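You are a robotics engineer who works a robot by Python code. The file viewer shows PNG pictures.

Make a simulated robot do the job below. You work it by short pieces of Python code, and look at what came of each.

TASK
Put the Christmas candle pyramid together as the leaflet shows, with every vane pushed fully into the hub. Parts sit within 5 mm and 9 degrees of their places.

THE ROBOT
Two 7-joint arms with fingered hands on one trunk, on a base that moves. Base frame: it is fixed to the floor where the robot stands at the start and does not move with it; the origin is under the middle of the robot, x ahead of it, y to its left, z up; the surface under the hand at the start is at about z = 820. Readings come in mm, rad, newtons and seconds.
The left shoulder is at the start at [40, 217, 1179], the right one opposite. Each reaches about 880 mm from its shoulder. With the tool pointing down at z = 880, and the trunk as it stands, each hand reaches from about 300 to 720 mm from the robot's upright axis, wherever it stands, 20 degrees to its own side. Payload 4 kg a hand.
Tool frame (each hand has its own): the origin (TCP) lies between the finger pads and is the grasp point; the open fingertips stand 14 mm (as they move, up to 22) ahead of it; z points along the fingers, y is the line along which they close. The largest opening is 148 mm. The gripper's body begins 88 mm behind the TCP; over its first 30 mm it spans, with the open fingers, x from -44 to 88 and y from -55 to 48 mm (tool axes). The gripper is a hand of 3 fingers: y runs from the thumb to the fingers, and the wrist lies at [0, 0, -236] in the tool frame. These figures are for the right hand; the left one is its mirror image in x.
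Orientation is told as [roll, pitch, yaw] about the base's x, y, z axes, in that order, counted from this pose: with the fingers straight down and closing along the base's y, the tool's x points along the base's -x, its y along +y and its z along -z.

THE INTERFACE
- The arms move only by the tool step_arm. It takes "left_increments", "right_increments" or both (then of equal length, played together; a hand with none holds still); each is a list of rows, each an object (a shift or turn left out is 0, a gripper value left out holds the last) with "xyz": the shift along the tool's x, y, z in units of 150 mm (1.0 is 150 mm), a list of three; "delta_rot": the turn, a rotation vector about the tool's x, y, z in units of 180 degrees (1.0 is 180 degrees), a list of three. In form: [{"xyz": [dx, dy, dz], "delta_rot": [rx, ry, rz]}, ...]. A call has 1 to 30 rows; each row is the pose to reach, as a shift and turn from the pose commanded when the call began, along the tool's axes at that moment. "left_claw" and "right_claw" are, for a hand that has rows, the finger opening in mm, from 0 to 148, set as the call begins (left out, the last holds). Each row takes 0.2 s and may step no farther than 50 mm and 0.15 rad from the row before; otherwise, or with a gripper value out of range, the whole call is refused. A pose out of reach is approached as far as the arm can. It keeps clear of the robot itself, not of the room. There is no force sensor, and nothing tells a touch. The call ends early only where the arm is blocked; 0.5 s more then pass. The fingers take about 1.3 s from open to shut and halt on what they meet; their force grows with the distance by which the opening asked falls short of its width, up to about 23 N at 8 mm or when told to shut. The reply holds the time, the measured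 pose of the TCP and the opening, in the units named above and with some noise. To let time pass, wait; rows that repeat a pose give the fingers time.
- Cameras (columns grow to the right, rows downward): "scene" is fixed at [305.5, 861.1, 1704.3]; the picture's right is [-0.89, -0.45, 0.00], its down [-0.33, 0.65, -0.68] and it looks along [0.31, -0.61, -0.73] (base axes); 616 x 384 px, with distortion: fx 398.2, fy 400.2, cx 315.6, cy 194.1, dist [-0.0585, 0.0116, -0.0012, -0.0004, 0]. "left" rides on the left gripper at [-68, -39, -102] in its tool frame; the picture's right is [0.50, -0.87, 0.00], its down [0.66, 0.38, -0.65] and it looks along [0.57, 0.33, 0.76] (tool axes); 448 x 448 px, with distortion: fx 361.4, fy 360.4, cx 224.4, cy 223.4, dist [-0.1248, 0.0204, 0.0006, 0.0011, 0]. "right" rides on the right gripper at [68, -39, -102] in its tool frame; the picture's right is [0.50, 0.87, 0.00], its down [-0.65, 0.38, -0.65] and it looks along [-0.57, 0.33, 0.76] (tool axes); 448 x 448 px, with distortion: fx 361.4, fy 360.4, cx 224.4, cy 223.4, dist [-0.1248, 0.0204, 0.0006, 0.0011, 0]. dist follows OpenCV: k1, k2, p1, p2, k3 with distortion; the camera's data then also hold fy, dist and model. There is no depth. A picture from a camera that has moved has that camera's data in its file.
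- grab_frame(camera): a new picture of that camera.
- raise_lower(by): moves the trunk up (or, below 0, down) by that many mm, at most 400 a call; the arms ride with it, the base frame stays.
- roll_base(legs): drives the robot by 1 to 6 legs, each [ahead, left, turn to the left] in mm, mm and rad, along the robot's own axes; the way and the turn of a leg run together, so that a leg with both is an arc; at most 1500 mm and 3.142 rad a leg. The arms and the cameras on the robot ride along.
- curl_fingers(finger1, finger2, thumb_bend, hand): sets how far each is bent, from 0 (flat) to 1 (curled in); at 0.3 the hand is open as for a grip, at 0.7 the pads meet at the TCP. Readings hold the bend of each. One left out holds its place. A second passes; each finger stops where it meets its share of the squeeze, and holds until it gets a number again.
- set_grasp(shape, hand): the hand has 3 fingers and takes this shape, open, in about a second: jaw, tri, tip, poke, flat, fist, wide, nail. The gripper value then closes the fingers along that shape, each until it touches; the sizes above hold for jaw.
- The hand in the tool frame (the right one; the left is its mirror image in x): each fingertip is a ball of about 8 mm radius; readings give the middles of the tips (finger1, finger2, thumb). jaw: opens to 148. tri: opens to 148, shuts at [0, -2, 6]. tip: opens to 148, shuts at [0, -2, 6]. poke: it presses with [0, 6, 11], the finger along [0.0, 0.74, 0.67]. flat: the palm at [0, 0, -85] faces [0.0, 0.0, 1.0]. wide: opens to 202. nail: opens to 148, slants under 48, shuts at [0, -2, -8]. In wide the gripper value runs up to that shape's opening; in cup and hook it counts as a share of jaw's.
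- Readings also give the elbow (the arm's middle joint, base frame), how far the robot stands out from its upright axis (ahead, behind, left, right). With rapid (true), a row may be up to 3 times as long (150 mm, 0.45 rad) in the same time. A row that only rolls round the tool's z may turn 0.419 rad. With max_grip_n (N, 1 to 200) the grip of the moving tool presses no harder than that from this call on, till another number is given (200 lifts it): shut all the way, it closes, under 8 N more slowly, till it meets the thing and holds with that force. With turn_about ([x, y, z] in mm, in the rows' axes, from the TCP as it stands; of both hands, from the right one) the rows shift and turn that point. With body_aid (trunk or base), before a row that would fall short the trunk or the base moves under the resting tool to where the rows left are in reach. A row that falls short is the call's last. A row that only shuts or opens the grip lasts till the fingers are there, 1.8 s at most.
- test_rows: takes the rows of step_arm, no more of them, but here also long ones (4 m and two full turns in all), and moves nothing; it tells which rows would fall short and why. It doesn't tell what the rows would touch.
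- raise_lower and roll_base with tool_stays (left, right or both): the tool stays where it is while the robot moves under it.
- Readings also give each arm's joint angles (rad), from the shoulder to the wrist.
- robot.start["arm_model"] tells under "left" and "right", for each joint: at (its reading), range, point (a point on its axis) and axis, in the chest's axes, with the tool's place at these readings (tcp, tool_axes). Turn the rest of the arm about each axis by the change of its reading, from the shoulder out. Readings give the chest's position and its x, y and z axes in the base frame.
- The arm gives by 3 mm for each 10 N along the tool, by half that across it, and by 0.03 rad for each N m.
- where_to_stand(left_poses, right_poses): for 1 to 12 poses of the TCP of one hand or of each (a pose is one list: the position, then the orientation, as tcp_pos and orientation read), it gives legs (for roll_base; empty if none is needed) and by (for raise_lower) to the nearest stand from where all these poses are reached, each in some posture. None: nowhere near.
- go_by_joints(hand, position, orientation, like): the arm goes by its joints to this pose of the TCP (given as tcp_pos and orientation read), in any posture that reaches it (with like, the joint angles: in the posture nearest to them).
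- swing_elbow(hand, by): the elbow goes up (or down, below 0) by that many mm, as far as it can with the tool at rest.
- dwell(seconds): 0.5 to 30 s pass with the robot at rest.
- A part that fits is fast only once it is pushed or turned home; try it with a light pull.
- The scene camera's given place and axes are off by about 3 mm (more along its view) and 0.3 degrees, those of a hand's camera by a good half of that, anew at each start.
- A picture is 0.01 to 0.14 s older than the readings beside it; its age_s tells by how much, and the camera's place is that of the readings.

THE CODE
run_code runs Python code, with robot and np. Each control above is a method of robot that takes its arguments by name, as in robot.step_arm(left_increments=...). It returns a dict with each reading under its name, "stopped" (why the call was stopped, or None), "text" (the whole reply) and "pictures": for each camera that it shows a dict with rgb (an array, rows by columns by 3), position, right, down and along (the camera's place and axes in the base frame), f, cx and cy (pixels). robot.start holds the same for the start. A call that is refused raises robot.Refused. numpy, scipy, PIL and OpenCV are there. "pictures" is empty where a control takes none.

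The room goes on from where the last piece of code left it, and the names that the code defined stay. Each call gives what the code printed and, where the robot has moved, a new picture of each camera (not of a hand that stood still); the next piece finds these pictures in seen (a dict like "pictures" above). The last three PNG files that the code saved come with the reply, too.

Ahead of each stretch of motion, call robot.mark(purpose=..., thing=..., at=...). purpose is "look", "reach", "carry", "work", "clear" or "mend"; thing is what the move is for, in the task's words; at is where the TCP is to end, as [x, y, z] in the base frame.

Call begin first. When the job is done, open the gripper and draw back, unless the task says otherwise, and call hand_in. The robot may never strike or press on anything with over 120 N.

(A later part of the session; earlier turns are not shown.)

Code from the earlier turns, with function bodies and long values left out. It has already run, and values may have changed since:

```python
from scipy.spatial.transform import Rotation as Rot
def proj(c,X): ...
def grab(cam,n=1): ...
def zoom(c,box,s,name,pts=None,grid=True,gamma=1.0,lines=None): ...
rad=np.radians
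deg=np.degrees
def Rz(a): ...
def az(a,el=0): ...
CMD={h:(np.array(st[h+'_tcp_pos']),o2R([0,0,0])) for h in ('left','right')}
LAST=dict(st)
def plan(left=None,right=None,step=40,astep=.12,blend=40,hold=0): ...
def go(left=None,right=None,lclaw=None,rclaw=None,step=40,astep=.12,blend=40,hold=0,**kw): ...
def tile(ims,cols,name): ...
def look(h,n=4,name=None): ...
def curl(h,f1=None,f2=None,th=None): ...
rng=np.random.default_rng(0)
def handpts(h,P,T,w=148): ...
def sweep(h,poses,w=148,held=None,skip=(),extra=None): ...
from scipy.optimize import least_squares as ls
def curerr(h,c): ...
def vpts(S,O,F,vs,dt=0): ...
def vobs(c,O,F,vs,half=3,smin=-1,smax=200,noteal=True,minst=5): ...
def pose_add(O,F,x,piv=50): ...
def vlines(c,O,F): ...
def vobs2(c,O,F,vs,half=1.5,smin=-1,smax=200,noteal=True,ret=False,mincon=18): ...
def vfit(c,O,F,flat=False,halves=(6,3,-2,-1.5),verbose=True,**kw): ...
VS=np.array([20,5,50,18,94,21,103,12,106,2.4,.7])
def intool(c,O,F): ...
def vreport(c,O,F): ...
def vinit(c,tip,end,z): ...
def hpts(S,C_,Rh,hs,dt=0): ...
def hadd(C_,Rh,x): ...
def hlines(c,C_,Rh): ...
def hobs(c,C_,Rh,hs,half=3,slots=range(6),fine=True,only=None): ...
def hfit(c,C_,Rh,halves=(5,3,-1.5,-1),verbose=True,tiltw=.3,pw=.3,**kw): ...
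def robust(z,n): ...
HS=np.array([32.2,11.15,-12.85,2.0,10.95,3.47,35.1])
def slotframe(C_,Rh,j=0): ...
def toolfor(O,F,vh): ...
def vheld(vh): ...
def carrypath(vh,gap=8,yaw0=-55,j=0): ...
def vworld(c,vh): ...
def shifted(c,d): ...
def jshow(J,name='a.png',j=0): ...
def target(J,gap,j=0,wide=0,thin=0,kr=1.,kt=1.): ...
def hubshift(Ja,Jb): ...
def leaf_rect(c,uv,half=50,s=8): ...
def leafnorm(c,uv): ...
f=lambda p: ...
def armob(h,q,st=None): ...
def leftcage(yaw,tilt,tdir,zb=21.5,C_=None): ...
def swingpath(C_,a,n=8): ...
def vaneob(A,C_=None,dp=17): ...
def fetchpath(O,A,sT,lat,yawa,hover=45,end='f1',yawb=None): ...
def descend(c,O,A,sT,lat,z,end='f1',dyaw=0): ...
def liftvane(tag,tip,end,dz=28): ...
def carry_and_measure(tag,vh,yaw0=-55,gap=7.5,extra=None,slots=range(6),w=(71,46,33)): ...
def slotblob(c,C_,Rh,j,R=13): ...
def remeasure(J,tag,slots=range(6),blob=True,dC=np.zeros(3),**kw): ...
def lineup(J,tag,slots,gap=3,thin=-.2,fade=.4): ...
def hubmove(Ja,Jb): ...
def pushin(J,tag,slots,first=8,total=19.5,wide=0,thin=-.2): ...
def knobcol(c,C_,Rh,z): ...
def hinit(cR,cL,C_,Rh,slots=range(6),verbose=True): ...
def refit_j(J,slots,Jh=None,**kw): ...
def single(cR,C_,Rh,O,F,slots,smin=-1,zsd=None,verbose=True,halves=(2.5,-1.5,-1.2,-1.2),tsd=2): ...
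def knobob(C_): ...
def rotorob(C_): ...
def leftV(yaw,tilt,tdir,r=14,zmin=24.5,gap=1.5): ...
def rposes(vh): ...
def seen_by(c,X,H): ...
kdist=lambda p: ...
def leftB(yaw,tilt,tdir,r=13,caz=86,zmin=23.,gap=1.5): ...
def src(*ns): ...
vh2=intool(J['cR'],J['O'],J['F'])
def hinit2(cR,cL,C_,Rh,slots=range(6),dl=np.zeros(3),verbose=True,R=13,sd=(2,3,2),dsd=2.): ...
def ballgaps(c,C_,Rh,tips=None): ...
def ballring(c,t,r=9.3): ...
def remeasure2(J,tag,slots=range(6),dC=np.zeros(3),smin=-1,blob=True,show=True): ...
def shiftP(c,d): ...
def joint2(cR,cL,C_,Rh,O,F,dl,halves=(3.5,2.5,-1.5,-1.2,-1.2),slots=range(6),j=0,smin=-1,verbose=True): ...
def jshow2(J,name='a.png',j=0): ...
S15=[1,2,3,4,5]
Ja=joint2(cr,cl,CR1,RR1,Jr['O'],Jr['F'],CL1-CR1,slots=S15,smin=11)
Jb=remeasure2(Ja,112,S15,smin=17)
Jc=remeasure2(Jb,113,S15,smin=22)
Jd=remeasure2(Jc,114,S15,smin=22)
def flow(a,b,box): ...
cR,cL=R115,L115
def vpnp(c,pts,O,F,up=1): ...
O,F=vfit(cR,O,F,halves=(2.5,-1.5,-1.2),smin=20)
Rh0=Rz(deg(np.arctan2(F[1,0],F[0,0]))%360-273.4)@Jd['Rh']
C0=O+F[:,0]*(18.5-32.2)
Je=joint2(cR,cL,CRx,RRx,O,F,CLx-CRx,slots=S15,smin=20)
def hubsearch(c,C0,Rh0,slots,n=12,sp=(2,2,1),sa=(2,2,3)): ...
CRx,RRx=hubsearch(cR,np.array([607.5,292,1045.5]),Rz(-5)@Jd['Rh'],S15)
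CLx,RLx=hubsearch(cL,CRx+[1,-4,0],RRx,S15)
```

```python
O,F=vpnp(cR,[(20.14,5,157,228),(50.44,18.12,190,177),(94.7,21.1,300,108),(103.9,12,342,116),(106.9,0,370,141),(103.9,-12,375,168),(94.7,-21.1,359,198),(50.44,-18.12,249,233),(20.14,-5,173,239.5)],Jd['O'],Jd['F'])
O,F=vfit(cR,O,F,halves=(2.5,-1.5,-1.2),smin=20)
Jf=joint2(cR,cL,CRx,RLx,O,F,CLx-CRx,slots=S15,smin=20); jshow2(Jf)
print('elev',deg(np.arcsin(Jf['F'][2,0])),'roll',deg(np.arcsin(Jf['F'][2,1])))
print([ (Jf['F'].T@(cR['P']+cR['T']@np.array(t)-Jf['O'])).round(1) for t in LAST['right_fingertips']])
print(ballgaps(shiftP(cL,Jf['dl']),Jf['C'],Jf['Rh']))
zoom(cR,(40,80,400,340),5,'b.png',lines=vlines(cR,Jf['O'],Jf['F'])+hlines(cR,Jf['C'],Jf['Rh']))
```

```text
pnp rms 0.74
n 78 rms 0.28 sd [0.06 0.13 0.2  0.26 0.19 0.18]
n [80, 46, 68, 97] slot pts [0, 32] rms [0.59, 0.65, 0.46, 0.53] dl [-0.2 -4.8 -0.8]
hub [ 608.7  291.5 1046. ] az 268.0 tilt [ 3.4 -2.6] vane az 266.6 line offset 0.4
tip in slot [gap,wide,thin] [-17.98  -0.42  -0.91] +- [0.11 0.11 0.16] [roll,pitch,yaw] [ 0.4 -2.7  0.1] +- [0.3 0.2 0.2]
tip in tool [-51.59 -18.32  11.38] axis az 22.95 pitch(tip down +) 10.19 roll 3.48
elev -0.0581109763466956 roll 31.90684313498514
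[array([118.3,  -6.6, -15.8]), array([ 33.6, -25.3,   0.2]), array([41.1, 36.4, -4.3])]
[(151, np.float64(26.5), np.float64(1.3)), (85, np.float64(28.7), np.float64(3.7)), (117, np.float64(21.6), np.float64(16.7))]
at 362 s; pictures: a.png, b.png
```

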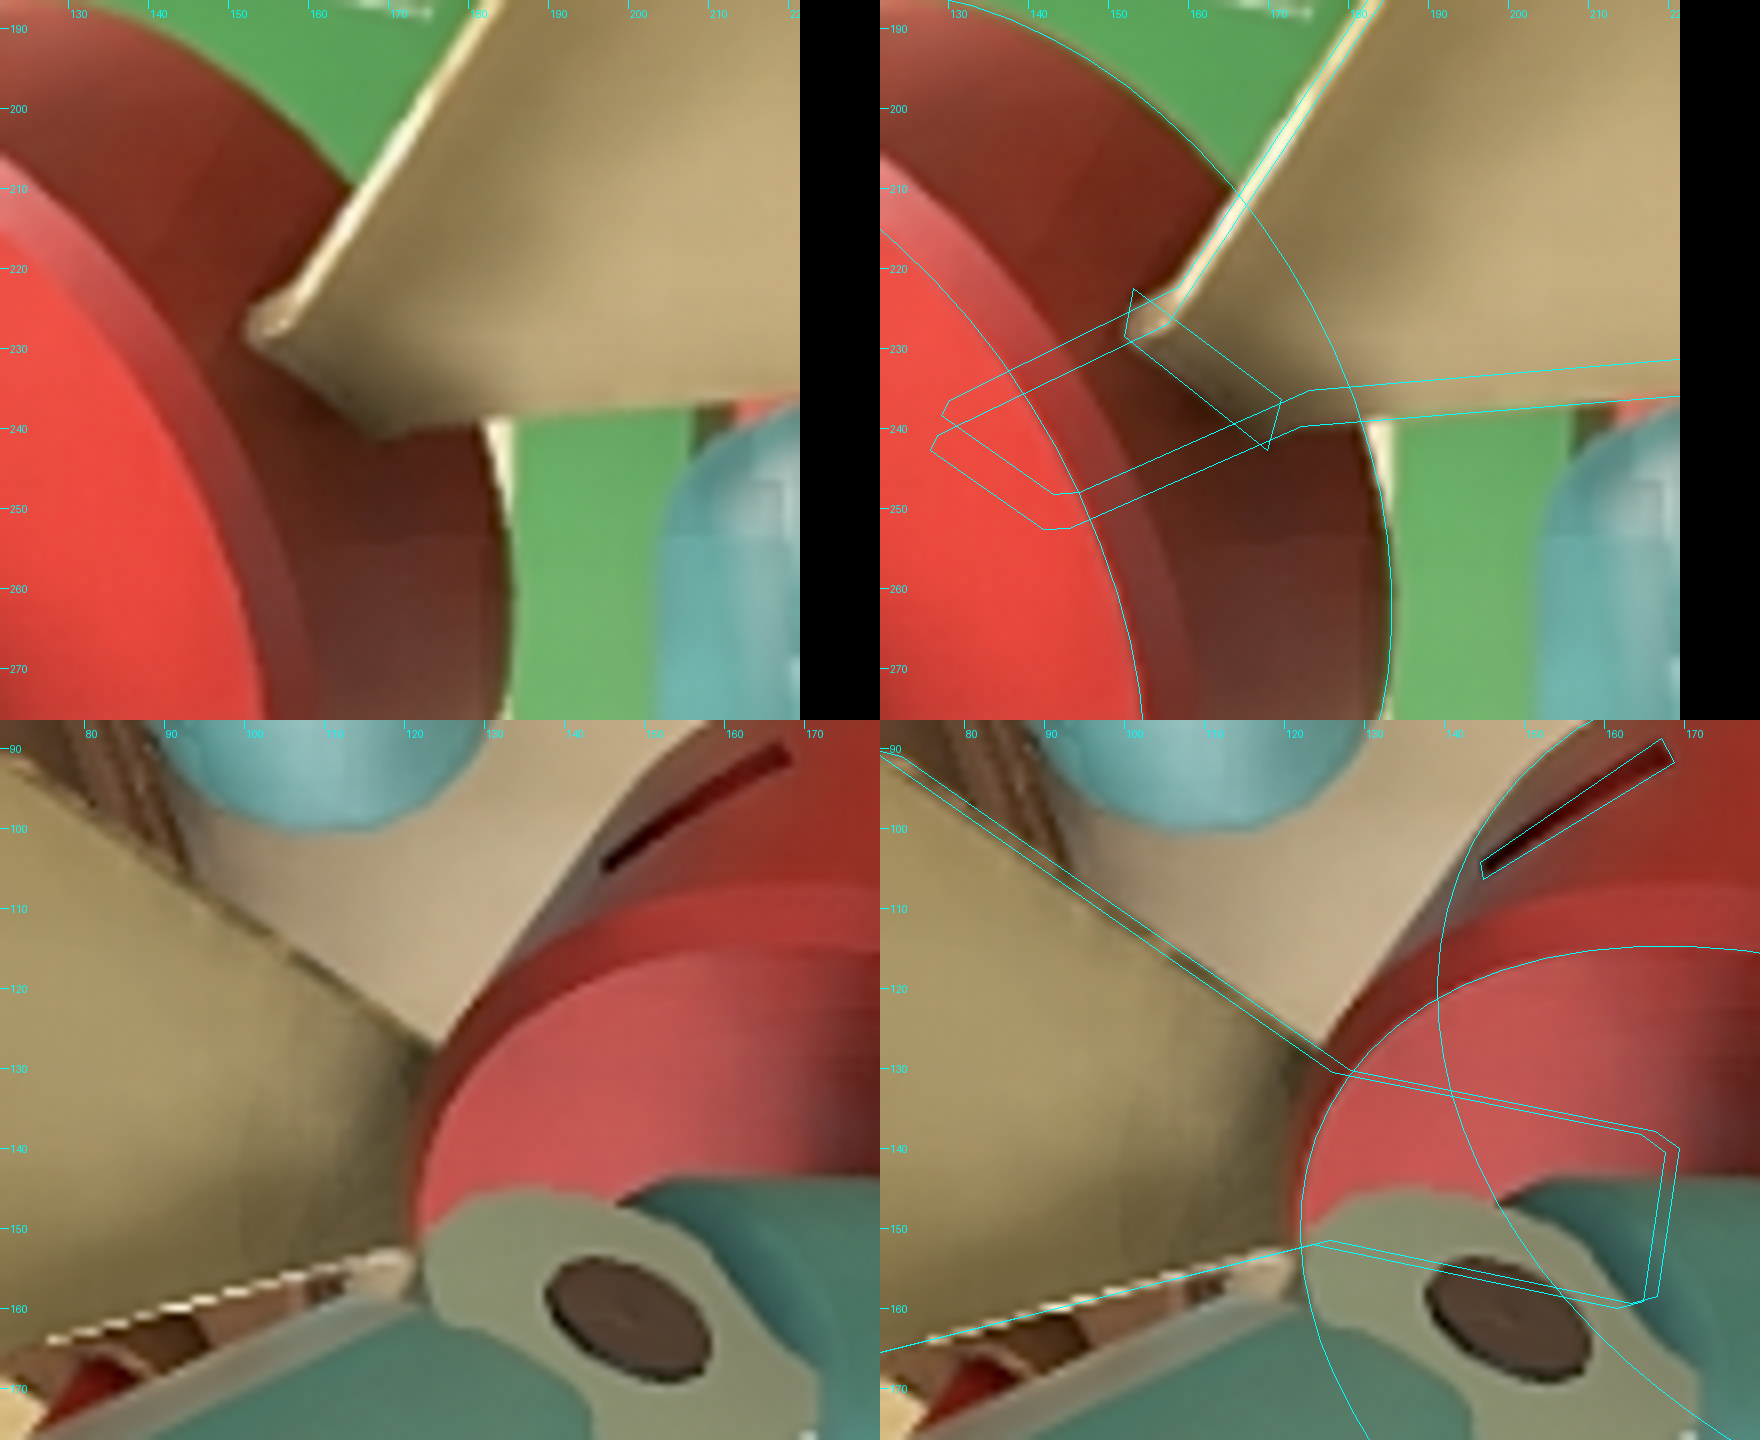

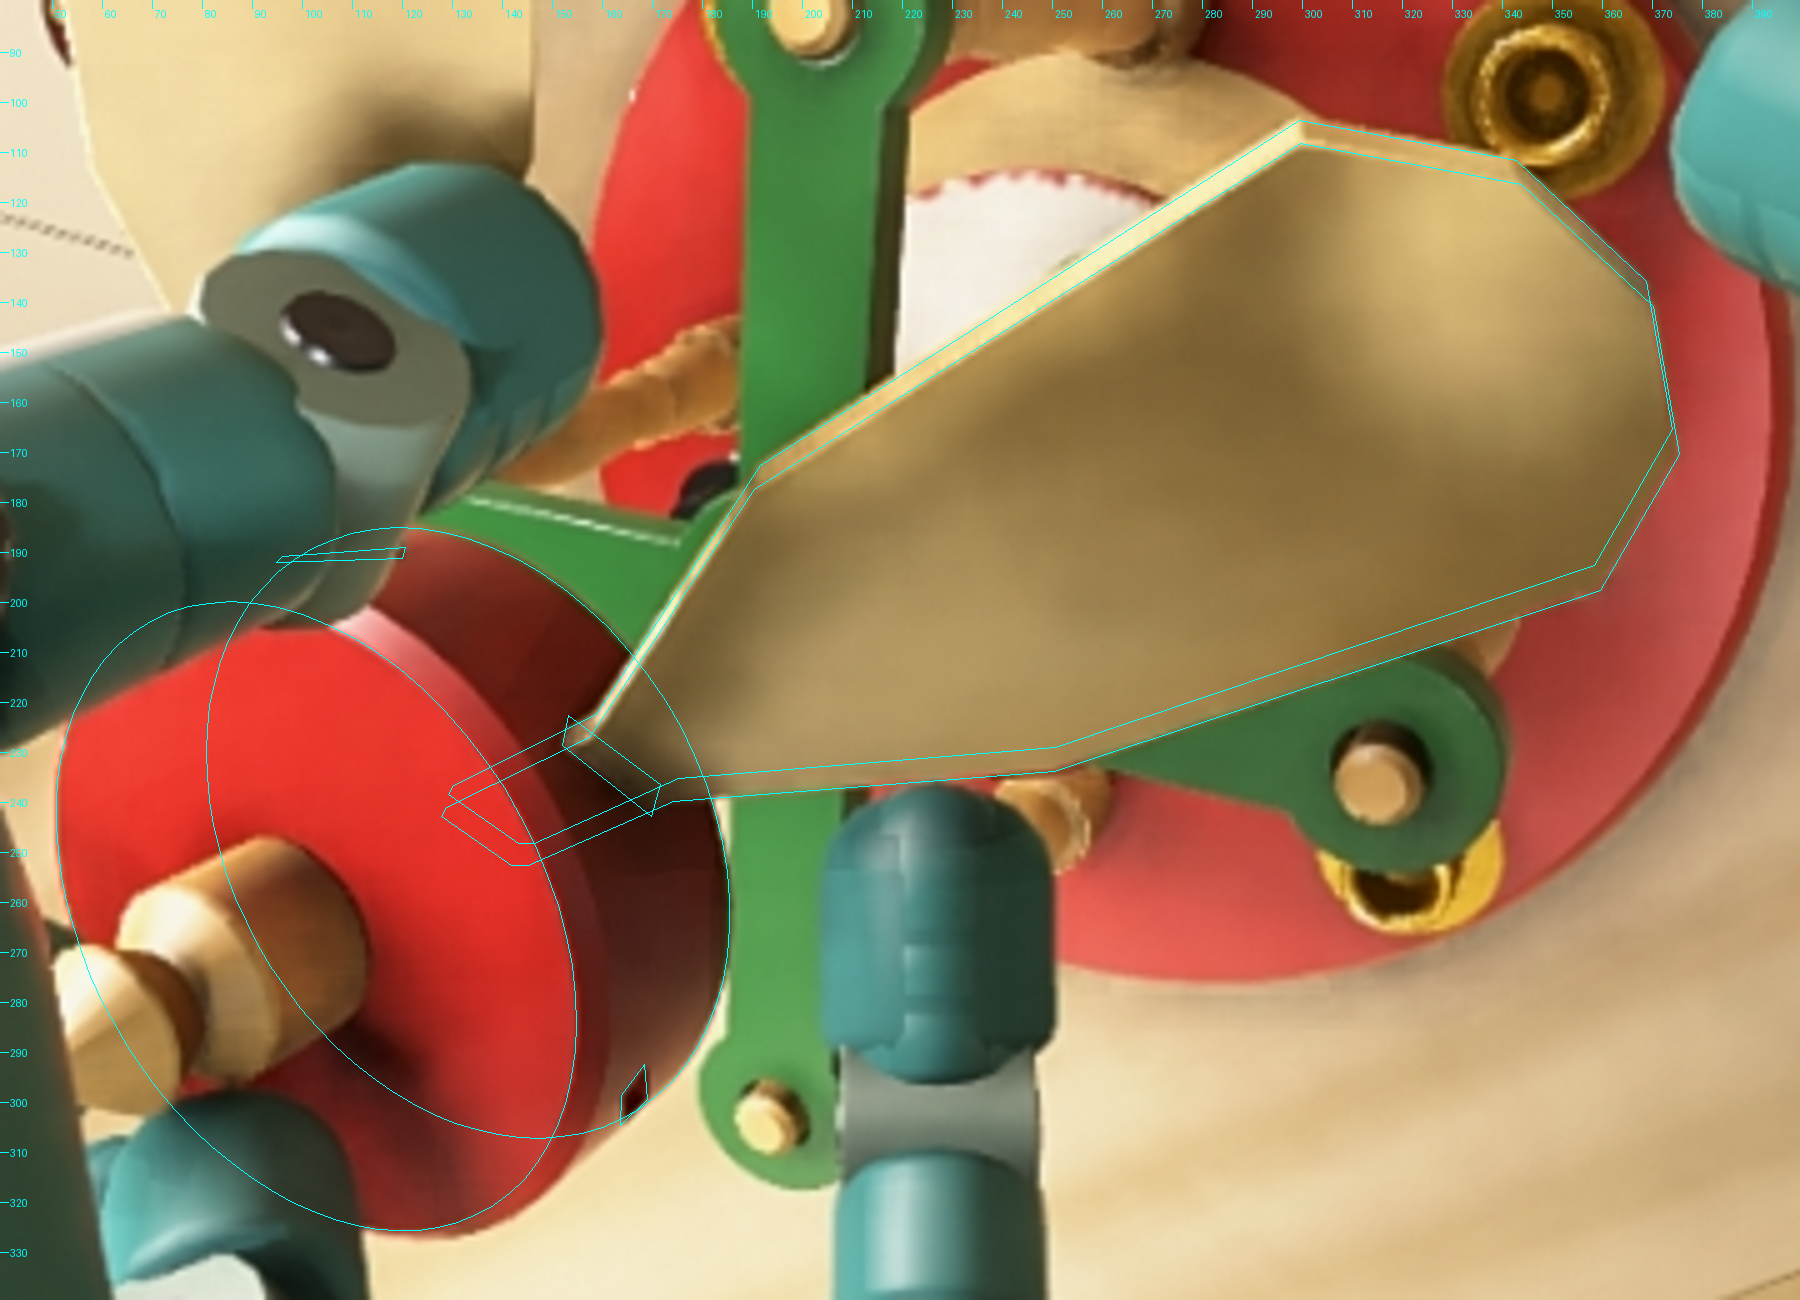

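```python
def fit_inserted(Jx,j,cams=('R','L'),dp=18,x0=None,smin=22,halves=(7,5,3,2.5,-1.5,-1.2),extra=()):
    M,Fs=slotframe(Jx['C'],Jx['Rh'],j); O,F=M-Fs[:,0]*dp,Fs
    if x0 is not None: Rr=Rot.from_rotvec(Fs@rad(np.array(x0))).as_matrix(); O=M+Rr@(O-M); F=Rr@F
    cs=[{'R':Jx['cR'],'L':shifted(Jx['cL'],Jx['dl'])}[k] for k in cams]+list(extra)
    for hf in halves:
        ob=[(vobs(c,O,F,VS,hf,smin=smin) if hf>0 else vobs2(c,O,F,VS,-hf,smin=smin)) for c in cs]; n=sum(len(o[0]) for o in ob)
        def f(x):
            On,Fn=pose_add(O,F,x); r=[((proj(c,vpts(S,On,Fn,VS))-p)*nn).sum(1)/.4 for c,(S,p,nn) in zip(cs,ob) if len(S)]
            mid=Fs.T@(On+Fn[:,0]*10-M)
            return np.r_[np.concatenate(r),mid[1:]/.4,(mid[0]+dp-10)/4,deg(Rot.from_matrix(Fs.T@Fn).as_rotvec())/4]
        s=ls(f,np.zeros(6),loss=lambda z:robust(z,n)); O,F=pose_add(O,F,s.x)
    e=np.r_[Fs.T@(O-M),deg(Rot.from_matrix(Fs.T@F).as_rotvec())]; sd=np.sqrt(np.diag(np.linalg.inv(s.jac.T@s.jac)))
    print('slot',j,'n',[len(o[0]) for o in ob],'rms',np.sqrt(np.mean(s.fun[:n]**2)).round(2),'tip',e[:3].round(2),'rot',e[3:].round(1),'sd',sd.round(1)); return O,F
for Jx in(Jf,Jd,Jb,Ja):
    O1,F1=fit_inserted(Jx,1,dp=17,x0=[0,2,0])
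    if Jx is Jf: tile([zoom(Jx['cR'],(0,0,220,260),4,None,lines=vlines(Jx['cR'],O1,F1)),zoom(Jx['cL'],(60,140,280,400),4,None,lines=vlines(shifted(Jx['cL'],Jx['dl']),O1,F1))],2,'a.png')
```

```text
slot 1 n [24, 41] rms 1.26 tip [-15.66  -0.23  -1.16] rot [ 0.6 -2.4 -0.7] sd [0.3 0.1 0.2 0.5 0.2 0.2]
slot 1 n [34, 55] rms 1.05 tip [-16.96  -0.94  -1.17] rot [-0.  -2.9 -0.3] sd [0.1 0.1 0.1 0.3 0.1 0.2]
slot 1 n [39, 47] rms 0.86 tip [-16.7   -0.9   -1.45] rot [ 0.1 -2.9 -0.2] sd [0.1 0.1 0.1 0.3 0.2 0.1]
slot 1 n [33, 46] rms 0.69 tip [-16.82  -0.65  -1.43] rot [-0.3 -2.8 -0.2] sd [0.1 0.1 0.1 0.3 0.2 0.2]
at 362 s; pictures: a.png
```

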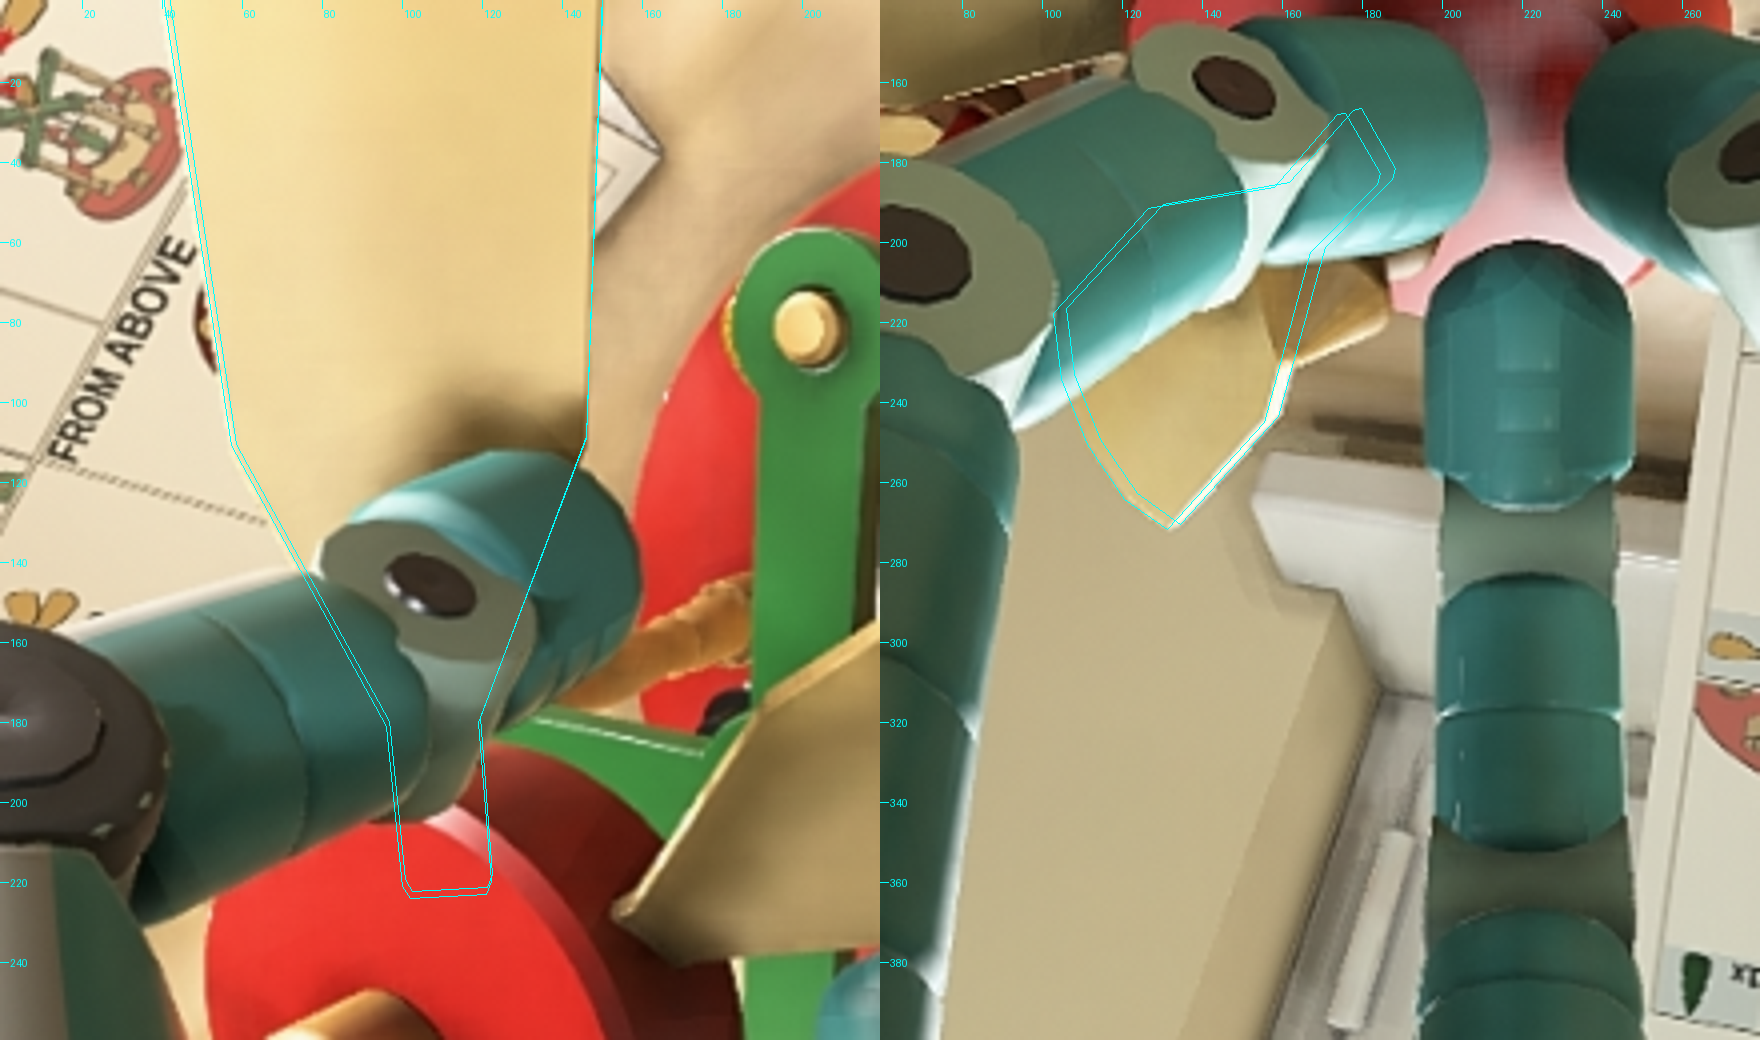

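```python
ALPHA=6.3
def slottrue(C_,Rh,j=0):
    M,Fs=slotframe(C_,Rh,j); return M,Rot.from_rotvec(Rh@az(60*j-90)*rad(ALPHA)).as_matrix()@Fs
M,Ft=slottrue(Jf['C'],Jf['Rh']); print(Ft.T@(Jf['O']-M),deg(Rot.from_matrix(Ft.T@Jf['F']).as_rotvec()))
for Jx in(Ja,Jb,Jc,Jd):
    M_,Ft_=slottrue(Jx['C'],Jx['Rh']); t=Ft_.T@(Jx['O']-M_); mo=Ft_.T@(Jx['O']+Jx['F'][:,0]*(-t[0])-M_); print('tip',t.round(2),'mouth',mo.round(2),deg(Rot.from_matrix(Ft_.T@Jx['F']).as_rotvec()).round(1))
def vanepts(O,F,r=1.3,ds=4):
    return np.array([[*(O+F[:,0]*s_+F[:,1]*k*(np.interp(s_,[20,50.4,94.7,103.9,106.9],[5,18.1,21.1,12,1.3])-r)),r] for s_ in list(np.arange(20,106,ds))+[105.6] for k in np.linspace(-1,1,9)])
O1,F1=fit_inserted(Jf,1,dp=17,x0=[0,-2.8,0])
Pg,Tg=toolfor(Jf['O'],Jf['F'],vh2); dP=CMD['right'][0]-Jf['cR']['P']; print(Pg+dP-CMD['right'][0],deg(Rot.from_matrix(Tg@CMD['right'][1].T).as_rotvec()))
LH=handpts('left',Jf['cL']['P']-Jf['dl'],Jf['cL']['T'],10)
exs=dict(v1=vanepts(O1,F1),v2=vanepts(Jf['O'],Jf['F']),LH=LH)
ps=plan(right=[(Pg+dP,Tg,4)],astep=.05)['right']
sweep('right',[(P-dP,T) for P,T in ps],[114,55,56],extra=exs)
print([(Jf['F'].T@(Pg+Tg@np.array(t)-Jf['O'])).round(1) for t in LAST['right_fingertips']])
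```

```text
[-17.98   0.72   0.71] [ 0.32  2.4  -3.49]
tip [-8.56  0.8   0.42] mouth [-0.13 -0.53 -0.2 ] [ 0.5  4.1 -9. ]
tip [-14.16   0.74   0.82] mouth [-0.06 -0.4   0.16] [ 0.2  2.7 -4.6]
tip [-18.38   1.03   1.25] mouth [-0.04 -0.11  0.87] [ 3.2  1.1 -3.6]
tip [-18.42   0.64   0.76] mouth [-0.06 -0.53 -0.06] [ 0.2  2.6 -3.6]
slot 1 n [25, 44] rms 1.29 tip [-15.87  -0.36  -1.51] rot [ 0.7 -2.7 -0.6] sd [0.2 0.1 0.2 0.5 0.2 0.2]
[ -4.97 -10.73   5.26] [-7.17 -2.17 -5.93]
closest [('v2', (np.float64(0.8), 4)), ('hub', (np.float64(10.6), 0)), ('v1', (np.float64(24.8), 0)), ('LH', (np.float64(29.4), 4)), ('shaft', (np.float64(38.1), 0))] of 5
[array([131.1,  -8.4,   0.6]), array([ 44.5, -25.5,   2.2]), array([53.8, 36.1,  1.7])]
at 362 s; pictures: none, as the robot has not moved
```

```python
Pg2=Pg+dP-Jf['F'][:,1]*1.0+.4*curerr('right',Jf['cR'])
robot.mark(purpose='mend',thing='vane',at=Pg2.tolist())
go(right=[(Pg2,Tg,4)],astep=.05)
cR=look('right',3,'R117'); O,F=vfit(cR,Jf['O'],Jf['F'],halves=(6,4,2.5,-1.5),smin=20); vreport(cR,O,F); print(vh2[0])
print([(F.T@(cR['P']+cR['T']@np.array(t)-O)).round(1) for t in LAST['right_fingertips']])
zoom(cR,(40,80,400,340),4,'b.png',lines=vlines(cR,O,F))
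```

```text
n 66 rms 0.25 sd [0.08 0.1  0.21 0.31 0.24 0.19]
tip in tool [-62.99 -22.95   9.16] axis az 21.22 pitch(tip down +) 1.18 roll 0.7
[-62.92 -22.05   9.45]
[array([133. ,  -8.5,   0.6]), array([ 44.8, -26.4,   1.8]), array([54.3, 35.2,  1.5])]
at 364 s; pictures: scene, right, b.png
```

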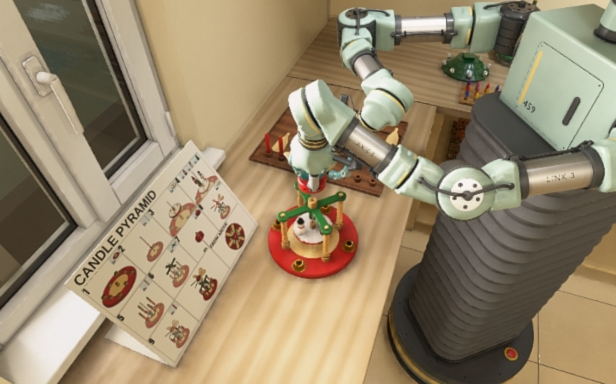

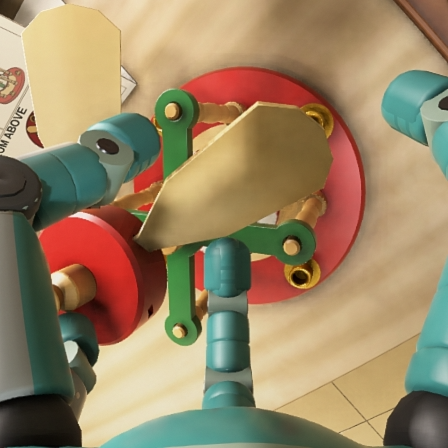

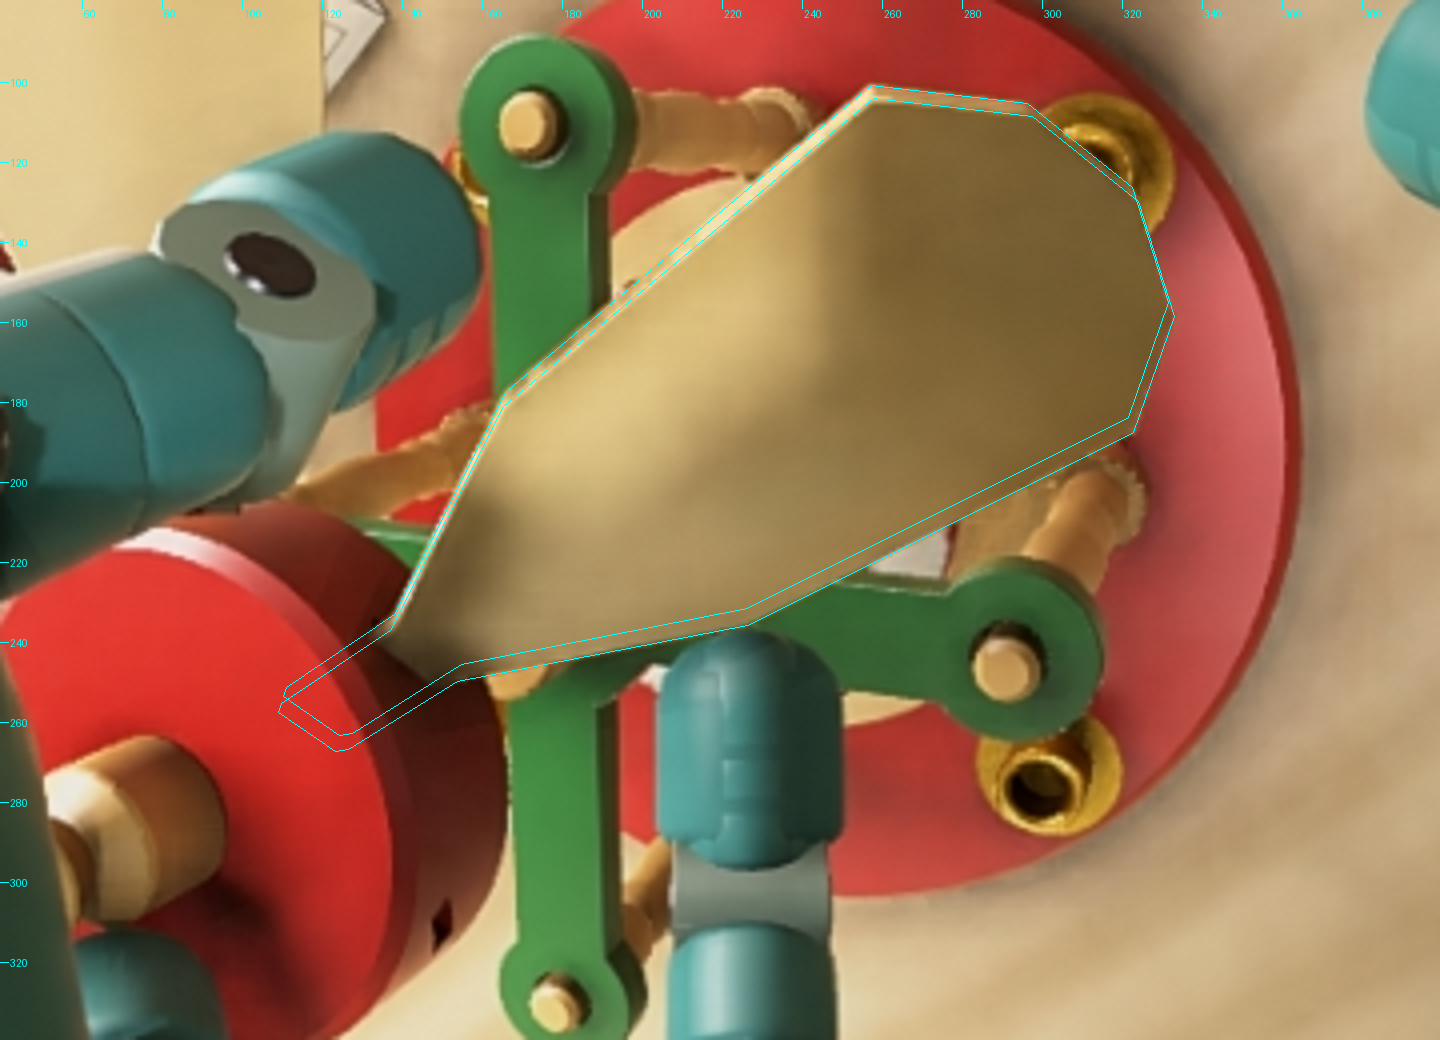

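```python
curl('right',.505,.605,.615)
Jg=remeasure2(dict(Jf,cR=cR,O=O,F=F),118,S15,smin=22,show=False)
def truerel(Jx,j=0):
    M_,Ft_=slottrue(Jx['C'],Jx['Rh'],j); t=Ft_.T@(Jx['O']-M_); mo=Ft_.T@(Jx['O']+Jx['F'][:,0]*(-t[0])-M_); r=deg(Rot.from_matrix(Ft_.T@Jx['F']).as_rotvec())
    print('TRUE tip',t.round(2),'mouth',mo.round(2),'rot',r.round(1),'vane elev',deg(np.arcsin(Jx['F'][2,0])).round(1)); return M_,Ft_
M,Ft=truerel(Jg); print(LAST['right_fingertips'])
```

```text
right width 49.1 [[40.8, 24.2, 6.0], [-25.9, 13.8, 6.8], [-1.0, -24.6, 5.3]] [0.48, 0.58, 0.61] t 365.1
blobs [(1, 4)] [ 0.6 -1.4  0.5  0.2  0.3  1.2  0.1 -0.2  0.1] [ 0. -0.]
n [44, 35, 54, 98] slot pts [0, 27] rms [0.84, 0.55, 0.62, 0.68] dl [-0.3 -2.  -1.5]
hub [ 610.1  286.6 1046.5] az 268.2 tilt [ 2.6 -4.5] vane az 268.5 line offset -3.6
tip in slot [gap,wide,thin] [-19.94  -0.95   5.14] +- [0.21 0.2  0.48] [roll,pitch,yaw] [ 2.4 -0.3  0.6] +- [0.5 0.4 0.2]
tip in tool [-60.1  -23.5    3.31] axis az 21.65 pitch(tip down +) -2.84 roll 3.32
balls [(147, np.float64(26.4), np.float64(3.6)), (89, np.float64(28.0), np.float64(6.5)), (118, np.float64(20.8), np.float64(19.7))] t 365.1
TRUE tip [-19.42   0.29   6.91] mouth [-0.1  -0.72  5.27] rot [ 2.4  4.8 -3.1] vane elev -3.8
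[[40.8, 24.2, 6.0], [-25.9, 13.8, 6.8], [-1.0, -24.6, 5.3]]
at 365 s; pictures: scene, right
```

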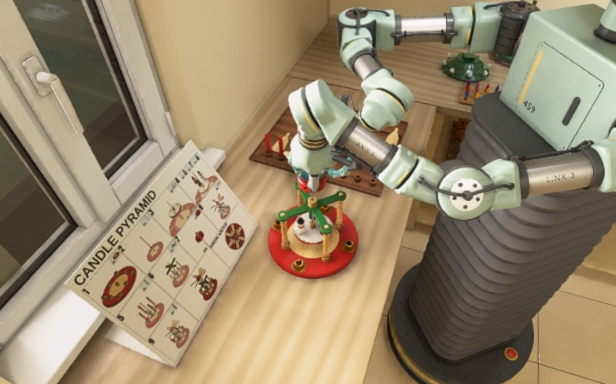

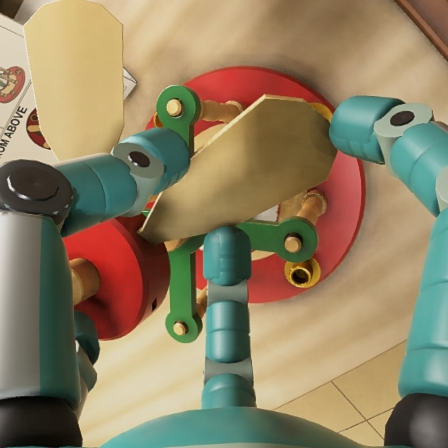

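```python
def vscore(c,O,F,smin):
    S,p,nn=vobs2(c,O,F,VS,1.2,smin=smin)
    if len(S)==0: return 0
    r=((proj(c,vpts(S,O,F,VS))-p)*nn).sum(1); return np.exp(-(r/.35)**2).sum()
def vsearch(c,O0,F0,smin=-1,n=10,sp=1.5,sa=1.5,verbose=True):
    best=None
    for i in range(n):
        Rr=Rot.from_rotvec(rad(rng.normal(0,sa,3))*(i>0)).as_matrix(); mid=O0+F0[:,0]*60
        O=mid+Rr@(O0-mid)+rng.normal(0,sp,3)*(i>0); F=Rr@F0
        try: O,F=vfit(c,O,F,halves=((6,4,2.5,-1.5,-1.2),(4,2.5,-1.5,-1.2),(9,6,4,2.5,-1.5))[i%3],smin=smin,verbose=False)
        except Exception: continue
        sc=vscore(c,O,F,smin)
        if best is None or sc>best[0]: best=(sc,O,F)
    if verbose: print('vane score',round(best[0],1))
    return best[1:]
def remeasure3(J,tag,slots,smin=-1,dC=np.zeros(3),dA=0,vh=None,show=True,views=None):
    cR,cL=views or (look('right',3,'R%s'%tag),look('left',3,'L%s'%tag))
    O,F=vsearch(cR,*vworld(cR,vh or intool(J['cR'],J['O'],J['F'])),smin=smin)
    CLx,RLx=hubsearch(cL,J['C']+J['dl']+dC,Rz(dA)@J['Rh'],slots,n=8)
    CRx,RRx=hubsearch(cR,CLx-J['dl'],RLx,slots,n=5,sp=(1,1,1),sa=(.7,.7,.5))
    Jn=joint2(cR,cL,CRx,RLx,O,F,CLx-CRx,slots=slots,smin=smin,halves=(2.5,-1.5,-1.2,-1.2)); truerel(Jn)
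    print('balls',ballgaps(shiftP(cL,Jn['dl']),Jn['C'],Jn['Rh']),'t',LAST['time'])
    if show: jshow2(Jn)
    return Jn
Jg=remeasure3(Jf,118,S15,smin=22,vh=vh2,views=(R118,L118))
```

```text
vane score 46.0
score 80.7 97 hub [ 609.7  284.5 1044.9] az 268.2 tilt [ 2.8 -4.5]
score 48.4 57 hub [ 610.   287.4 1045.6] az 273.3 tilt [ 2.3 -4.4]
n [65, 35, 55, 98] slot pts [0, 27] rms [0.67, 0.66, 0.48, 0.65] dl [-0.2 -3.3  0.3]
hub [ 609.8  287.9 1044.9] az 268.2 tilt [ 2.7 -4.4] vane az 266.6 line offset 0.4
tip in slot [gap,wide,thin] [-18.05  -0.61  -0.93] +- [0.17 0.21 0.27] [roll,pitch,yaw] [ 2.7 -3.7  0.6] +- [0.4 0.3 0.2]
tip in tool [-60.13 -22.76  10.73] axis az 21.79 pitch(tip down +) 0.59 roll 3.59
TRUE tip [-18.06   0.53   0.7 ] mouth [-0.03 -0.46  0.23] rot [ 2.7  1.4 -3.2] vane elev -0.9
balls [(147, np.float64(26.3), np.float64(3.5)), (88, np.float64(27.9), np.float64(6.4)), (117, np.float64(20.7), np.float64(19.6))] t 365.1
at 365 s; pictures: a.png
```

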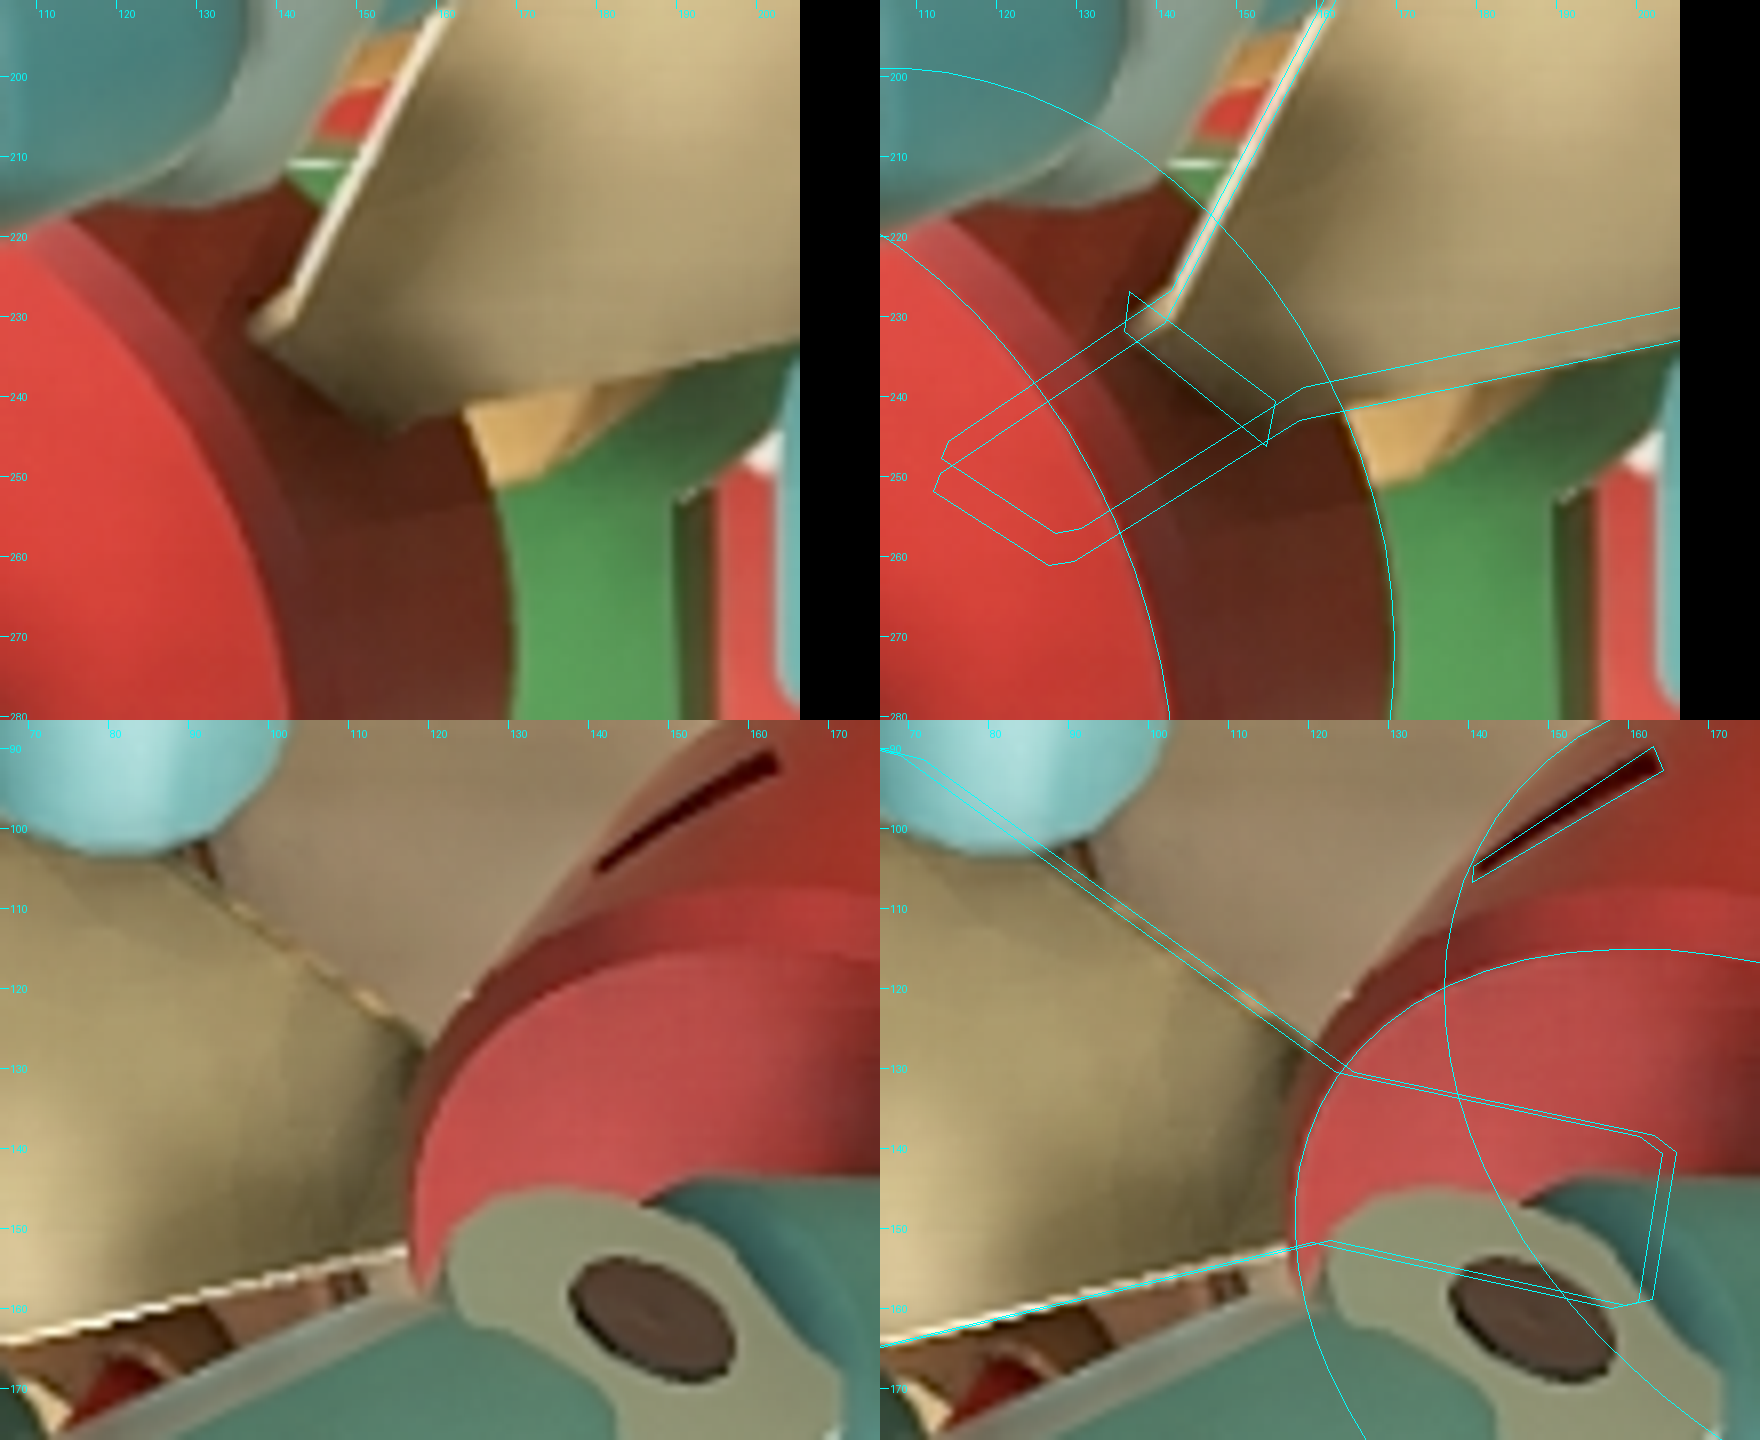

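```python
def hubR(A,tx,ty): return Rot.from_rotvec(rad(np.array([-ty,tx,0]))).as_matrix()@Rz(A)
def pose_in_slot(Jx,C_,Rh,depth,up=0):
    M,Ft=slottrue(C_,Rh); Ft=Rot.from_rotvec(Rh@az(-90)*rad(up)).as_matrix()@Ft
    P,T=toolfor(M-Ft[:,0]*depth,Ft,intool(Jx['cR'],Jx['O'],Jx['F']))
    Rw=T@Jx['cR']['T'].T
    return CMD['right'][0]+P-Jx['cR']['P'],Rw@CMD['right'][1]
Ct=np.array([607.6,295.5,1045.3])
Pa,Ta=pose_in_slot(Jg,Ct+[.6,-2.5,0],hubR(268.5,2.6,-2.8),18); Pb_,Tb_=pose_in_slot(Jg,Ct,hubR(268.5,2.6,-2.5),22)
print(Pa-CMD['right'][0],Pb_-CMD['right'][0],deg(Rot.from_matrix(Tb_@CMD['right'][1].T).as_rotvec()))
robot.mark(purpose='work',thing='vane',at=Pb_.tolist())
go(right=[(Pa,Ta,2.5),(Pb_,Tb_,1.6)],astep=.03,blend=1)
Jh=remeasure3(Jg,119,S15,smin=22,dC=Ct-Jg['C']); print(LAST['right_fingertips'])
a,b=L116,L119; print('leaflet',flow(a,b,(260,240,350,400)),'holder',flow(a,b,(365,0,425,40)),'f2',flow(a,b,(195,195,252,300)),'post',flow(a,b,(305,135,340,160)))
```

```text
[1.16 5.49 5.16] [ 0.65 12.04  5.3 ] [-4.7   2.74  2.05]
vane score 23.7
score 12.0 29 hub [ 609.4  287.3 1047.4] az 268.3 tilt [ 2.7 -6. ]
score 42.5 52 hub [ 611.   285.1 1046.7] az 293.2 tilt [ 3.2 -5. ]
n [32, 16, 53, 33] slot pts [0, 3] rms [0.67, 0.59, 0.51, 1.43] dl [-2.3  2.3  1.3]
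hub [ 611.   285.  1046.9] az 267.3 tilt [ 3.  -4.8] vane az 255.3 line offset 13.2
tip in slot [gap,wide,thin] [  9.96  -3.01 -32.11] +- [0.54 0.36 0.42] [roll,pitch,yaw] [-63.  -61.7 -12.3] +- [0.3 0.5 0.4]
tip in tool [-23.68  -8.57  46.31] axis az -0.15 pitch(tip down +) 48.3 roll -40.54
TRUE tip [  6.82  -3.54 -32.87] mouth [  2.74  -5.66 -37.91] rot [-64.9 -55.2 -12.2] vane elev 53.9
balls [(153, np.float64(23.3), np.float64(0.9)), (85, np.float64(24.9), np.float64(3.2)), (118, np.float64(17.5), np.float64(16.6))] t 367.3
[[39.6, 23.9, 7.2], [-22.4, 14.0, 6.4], [-1.0, -24.6, 5.3]]
leaflet (array([0.02, 0.04]), 0.999) holder (array([-0.03, -0.06]), 0.987) f2 (array([0.02, 0.02]), 0.987) post (array([-5.71,  2.36]), 0.972)
at 367 s; pictures: scene, right, a.png
```

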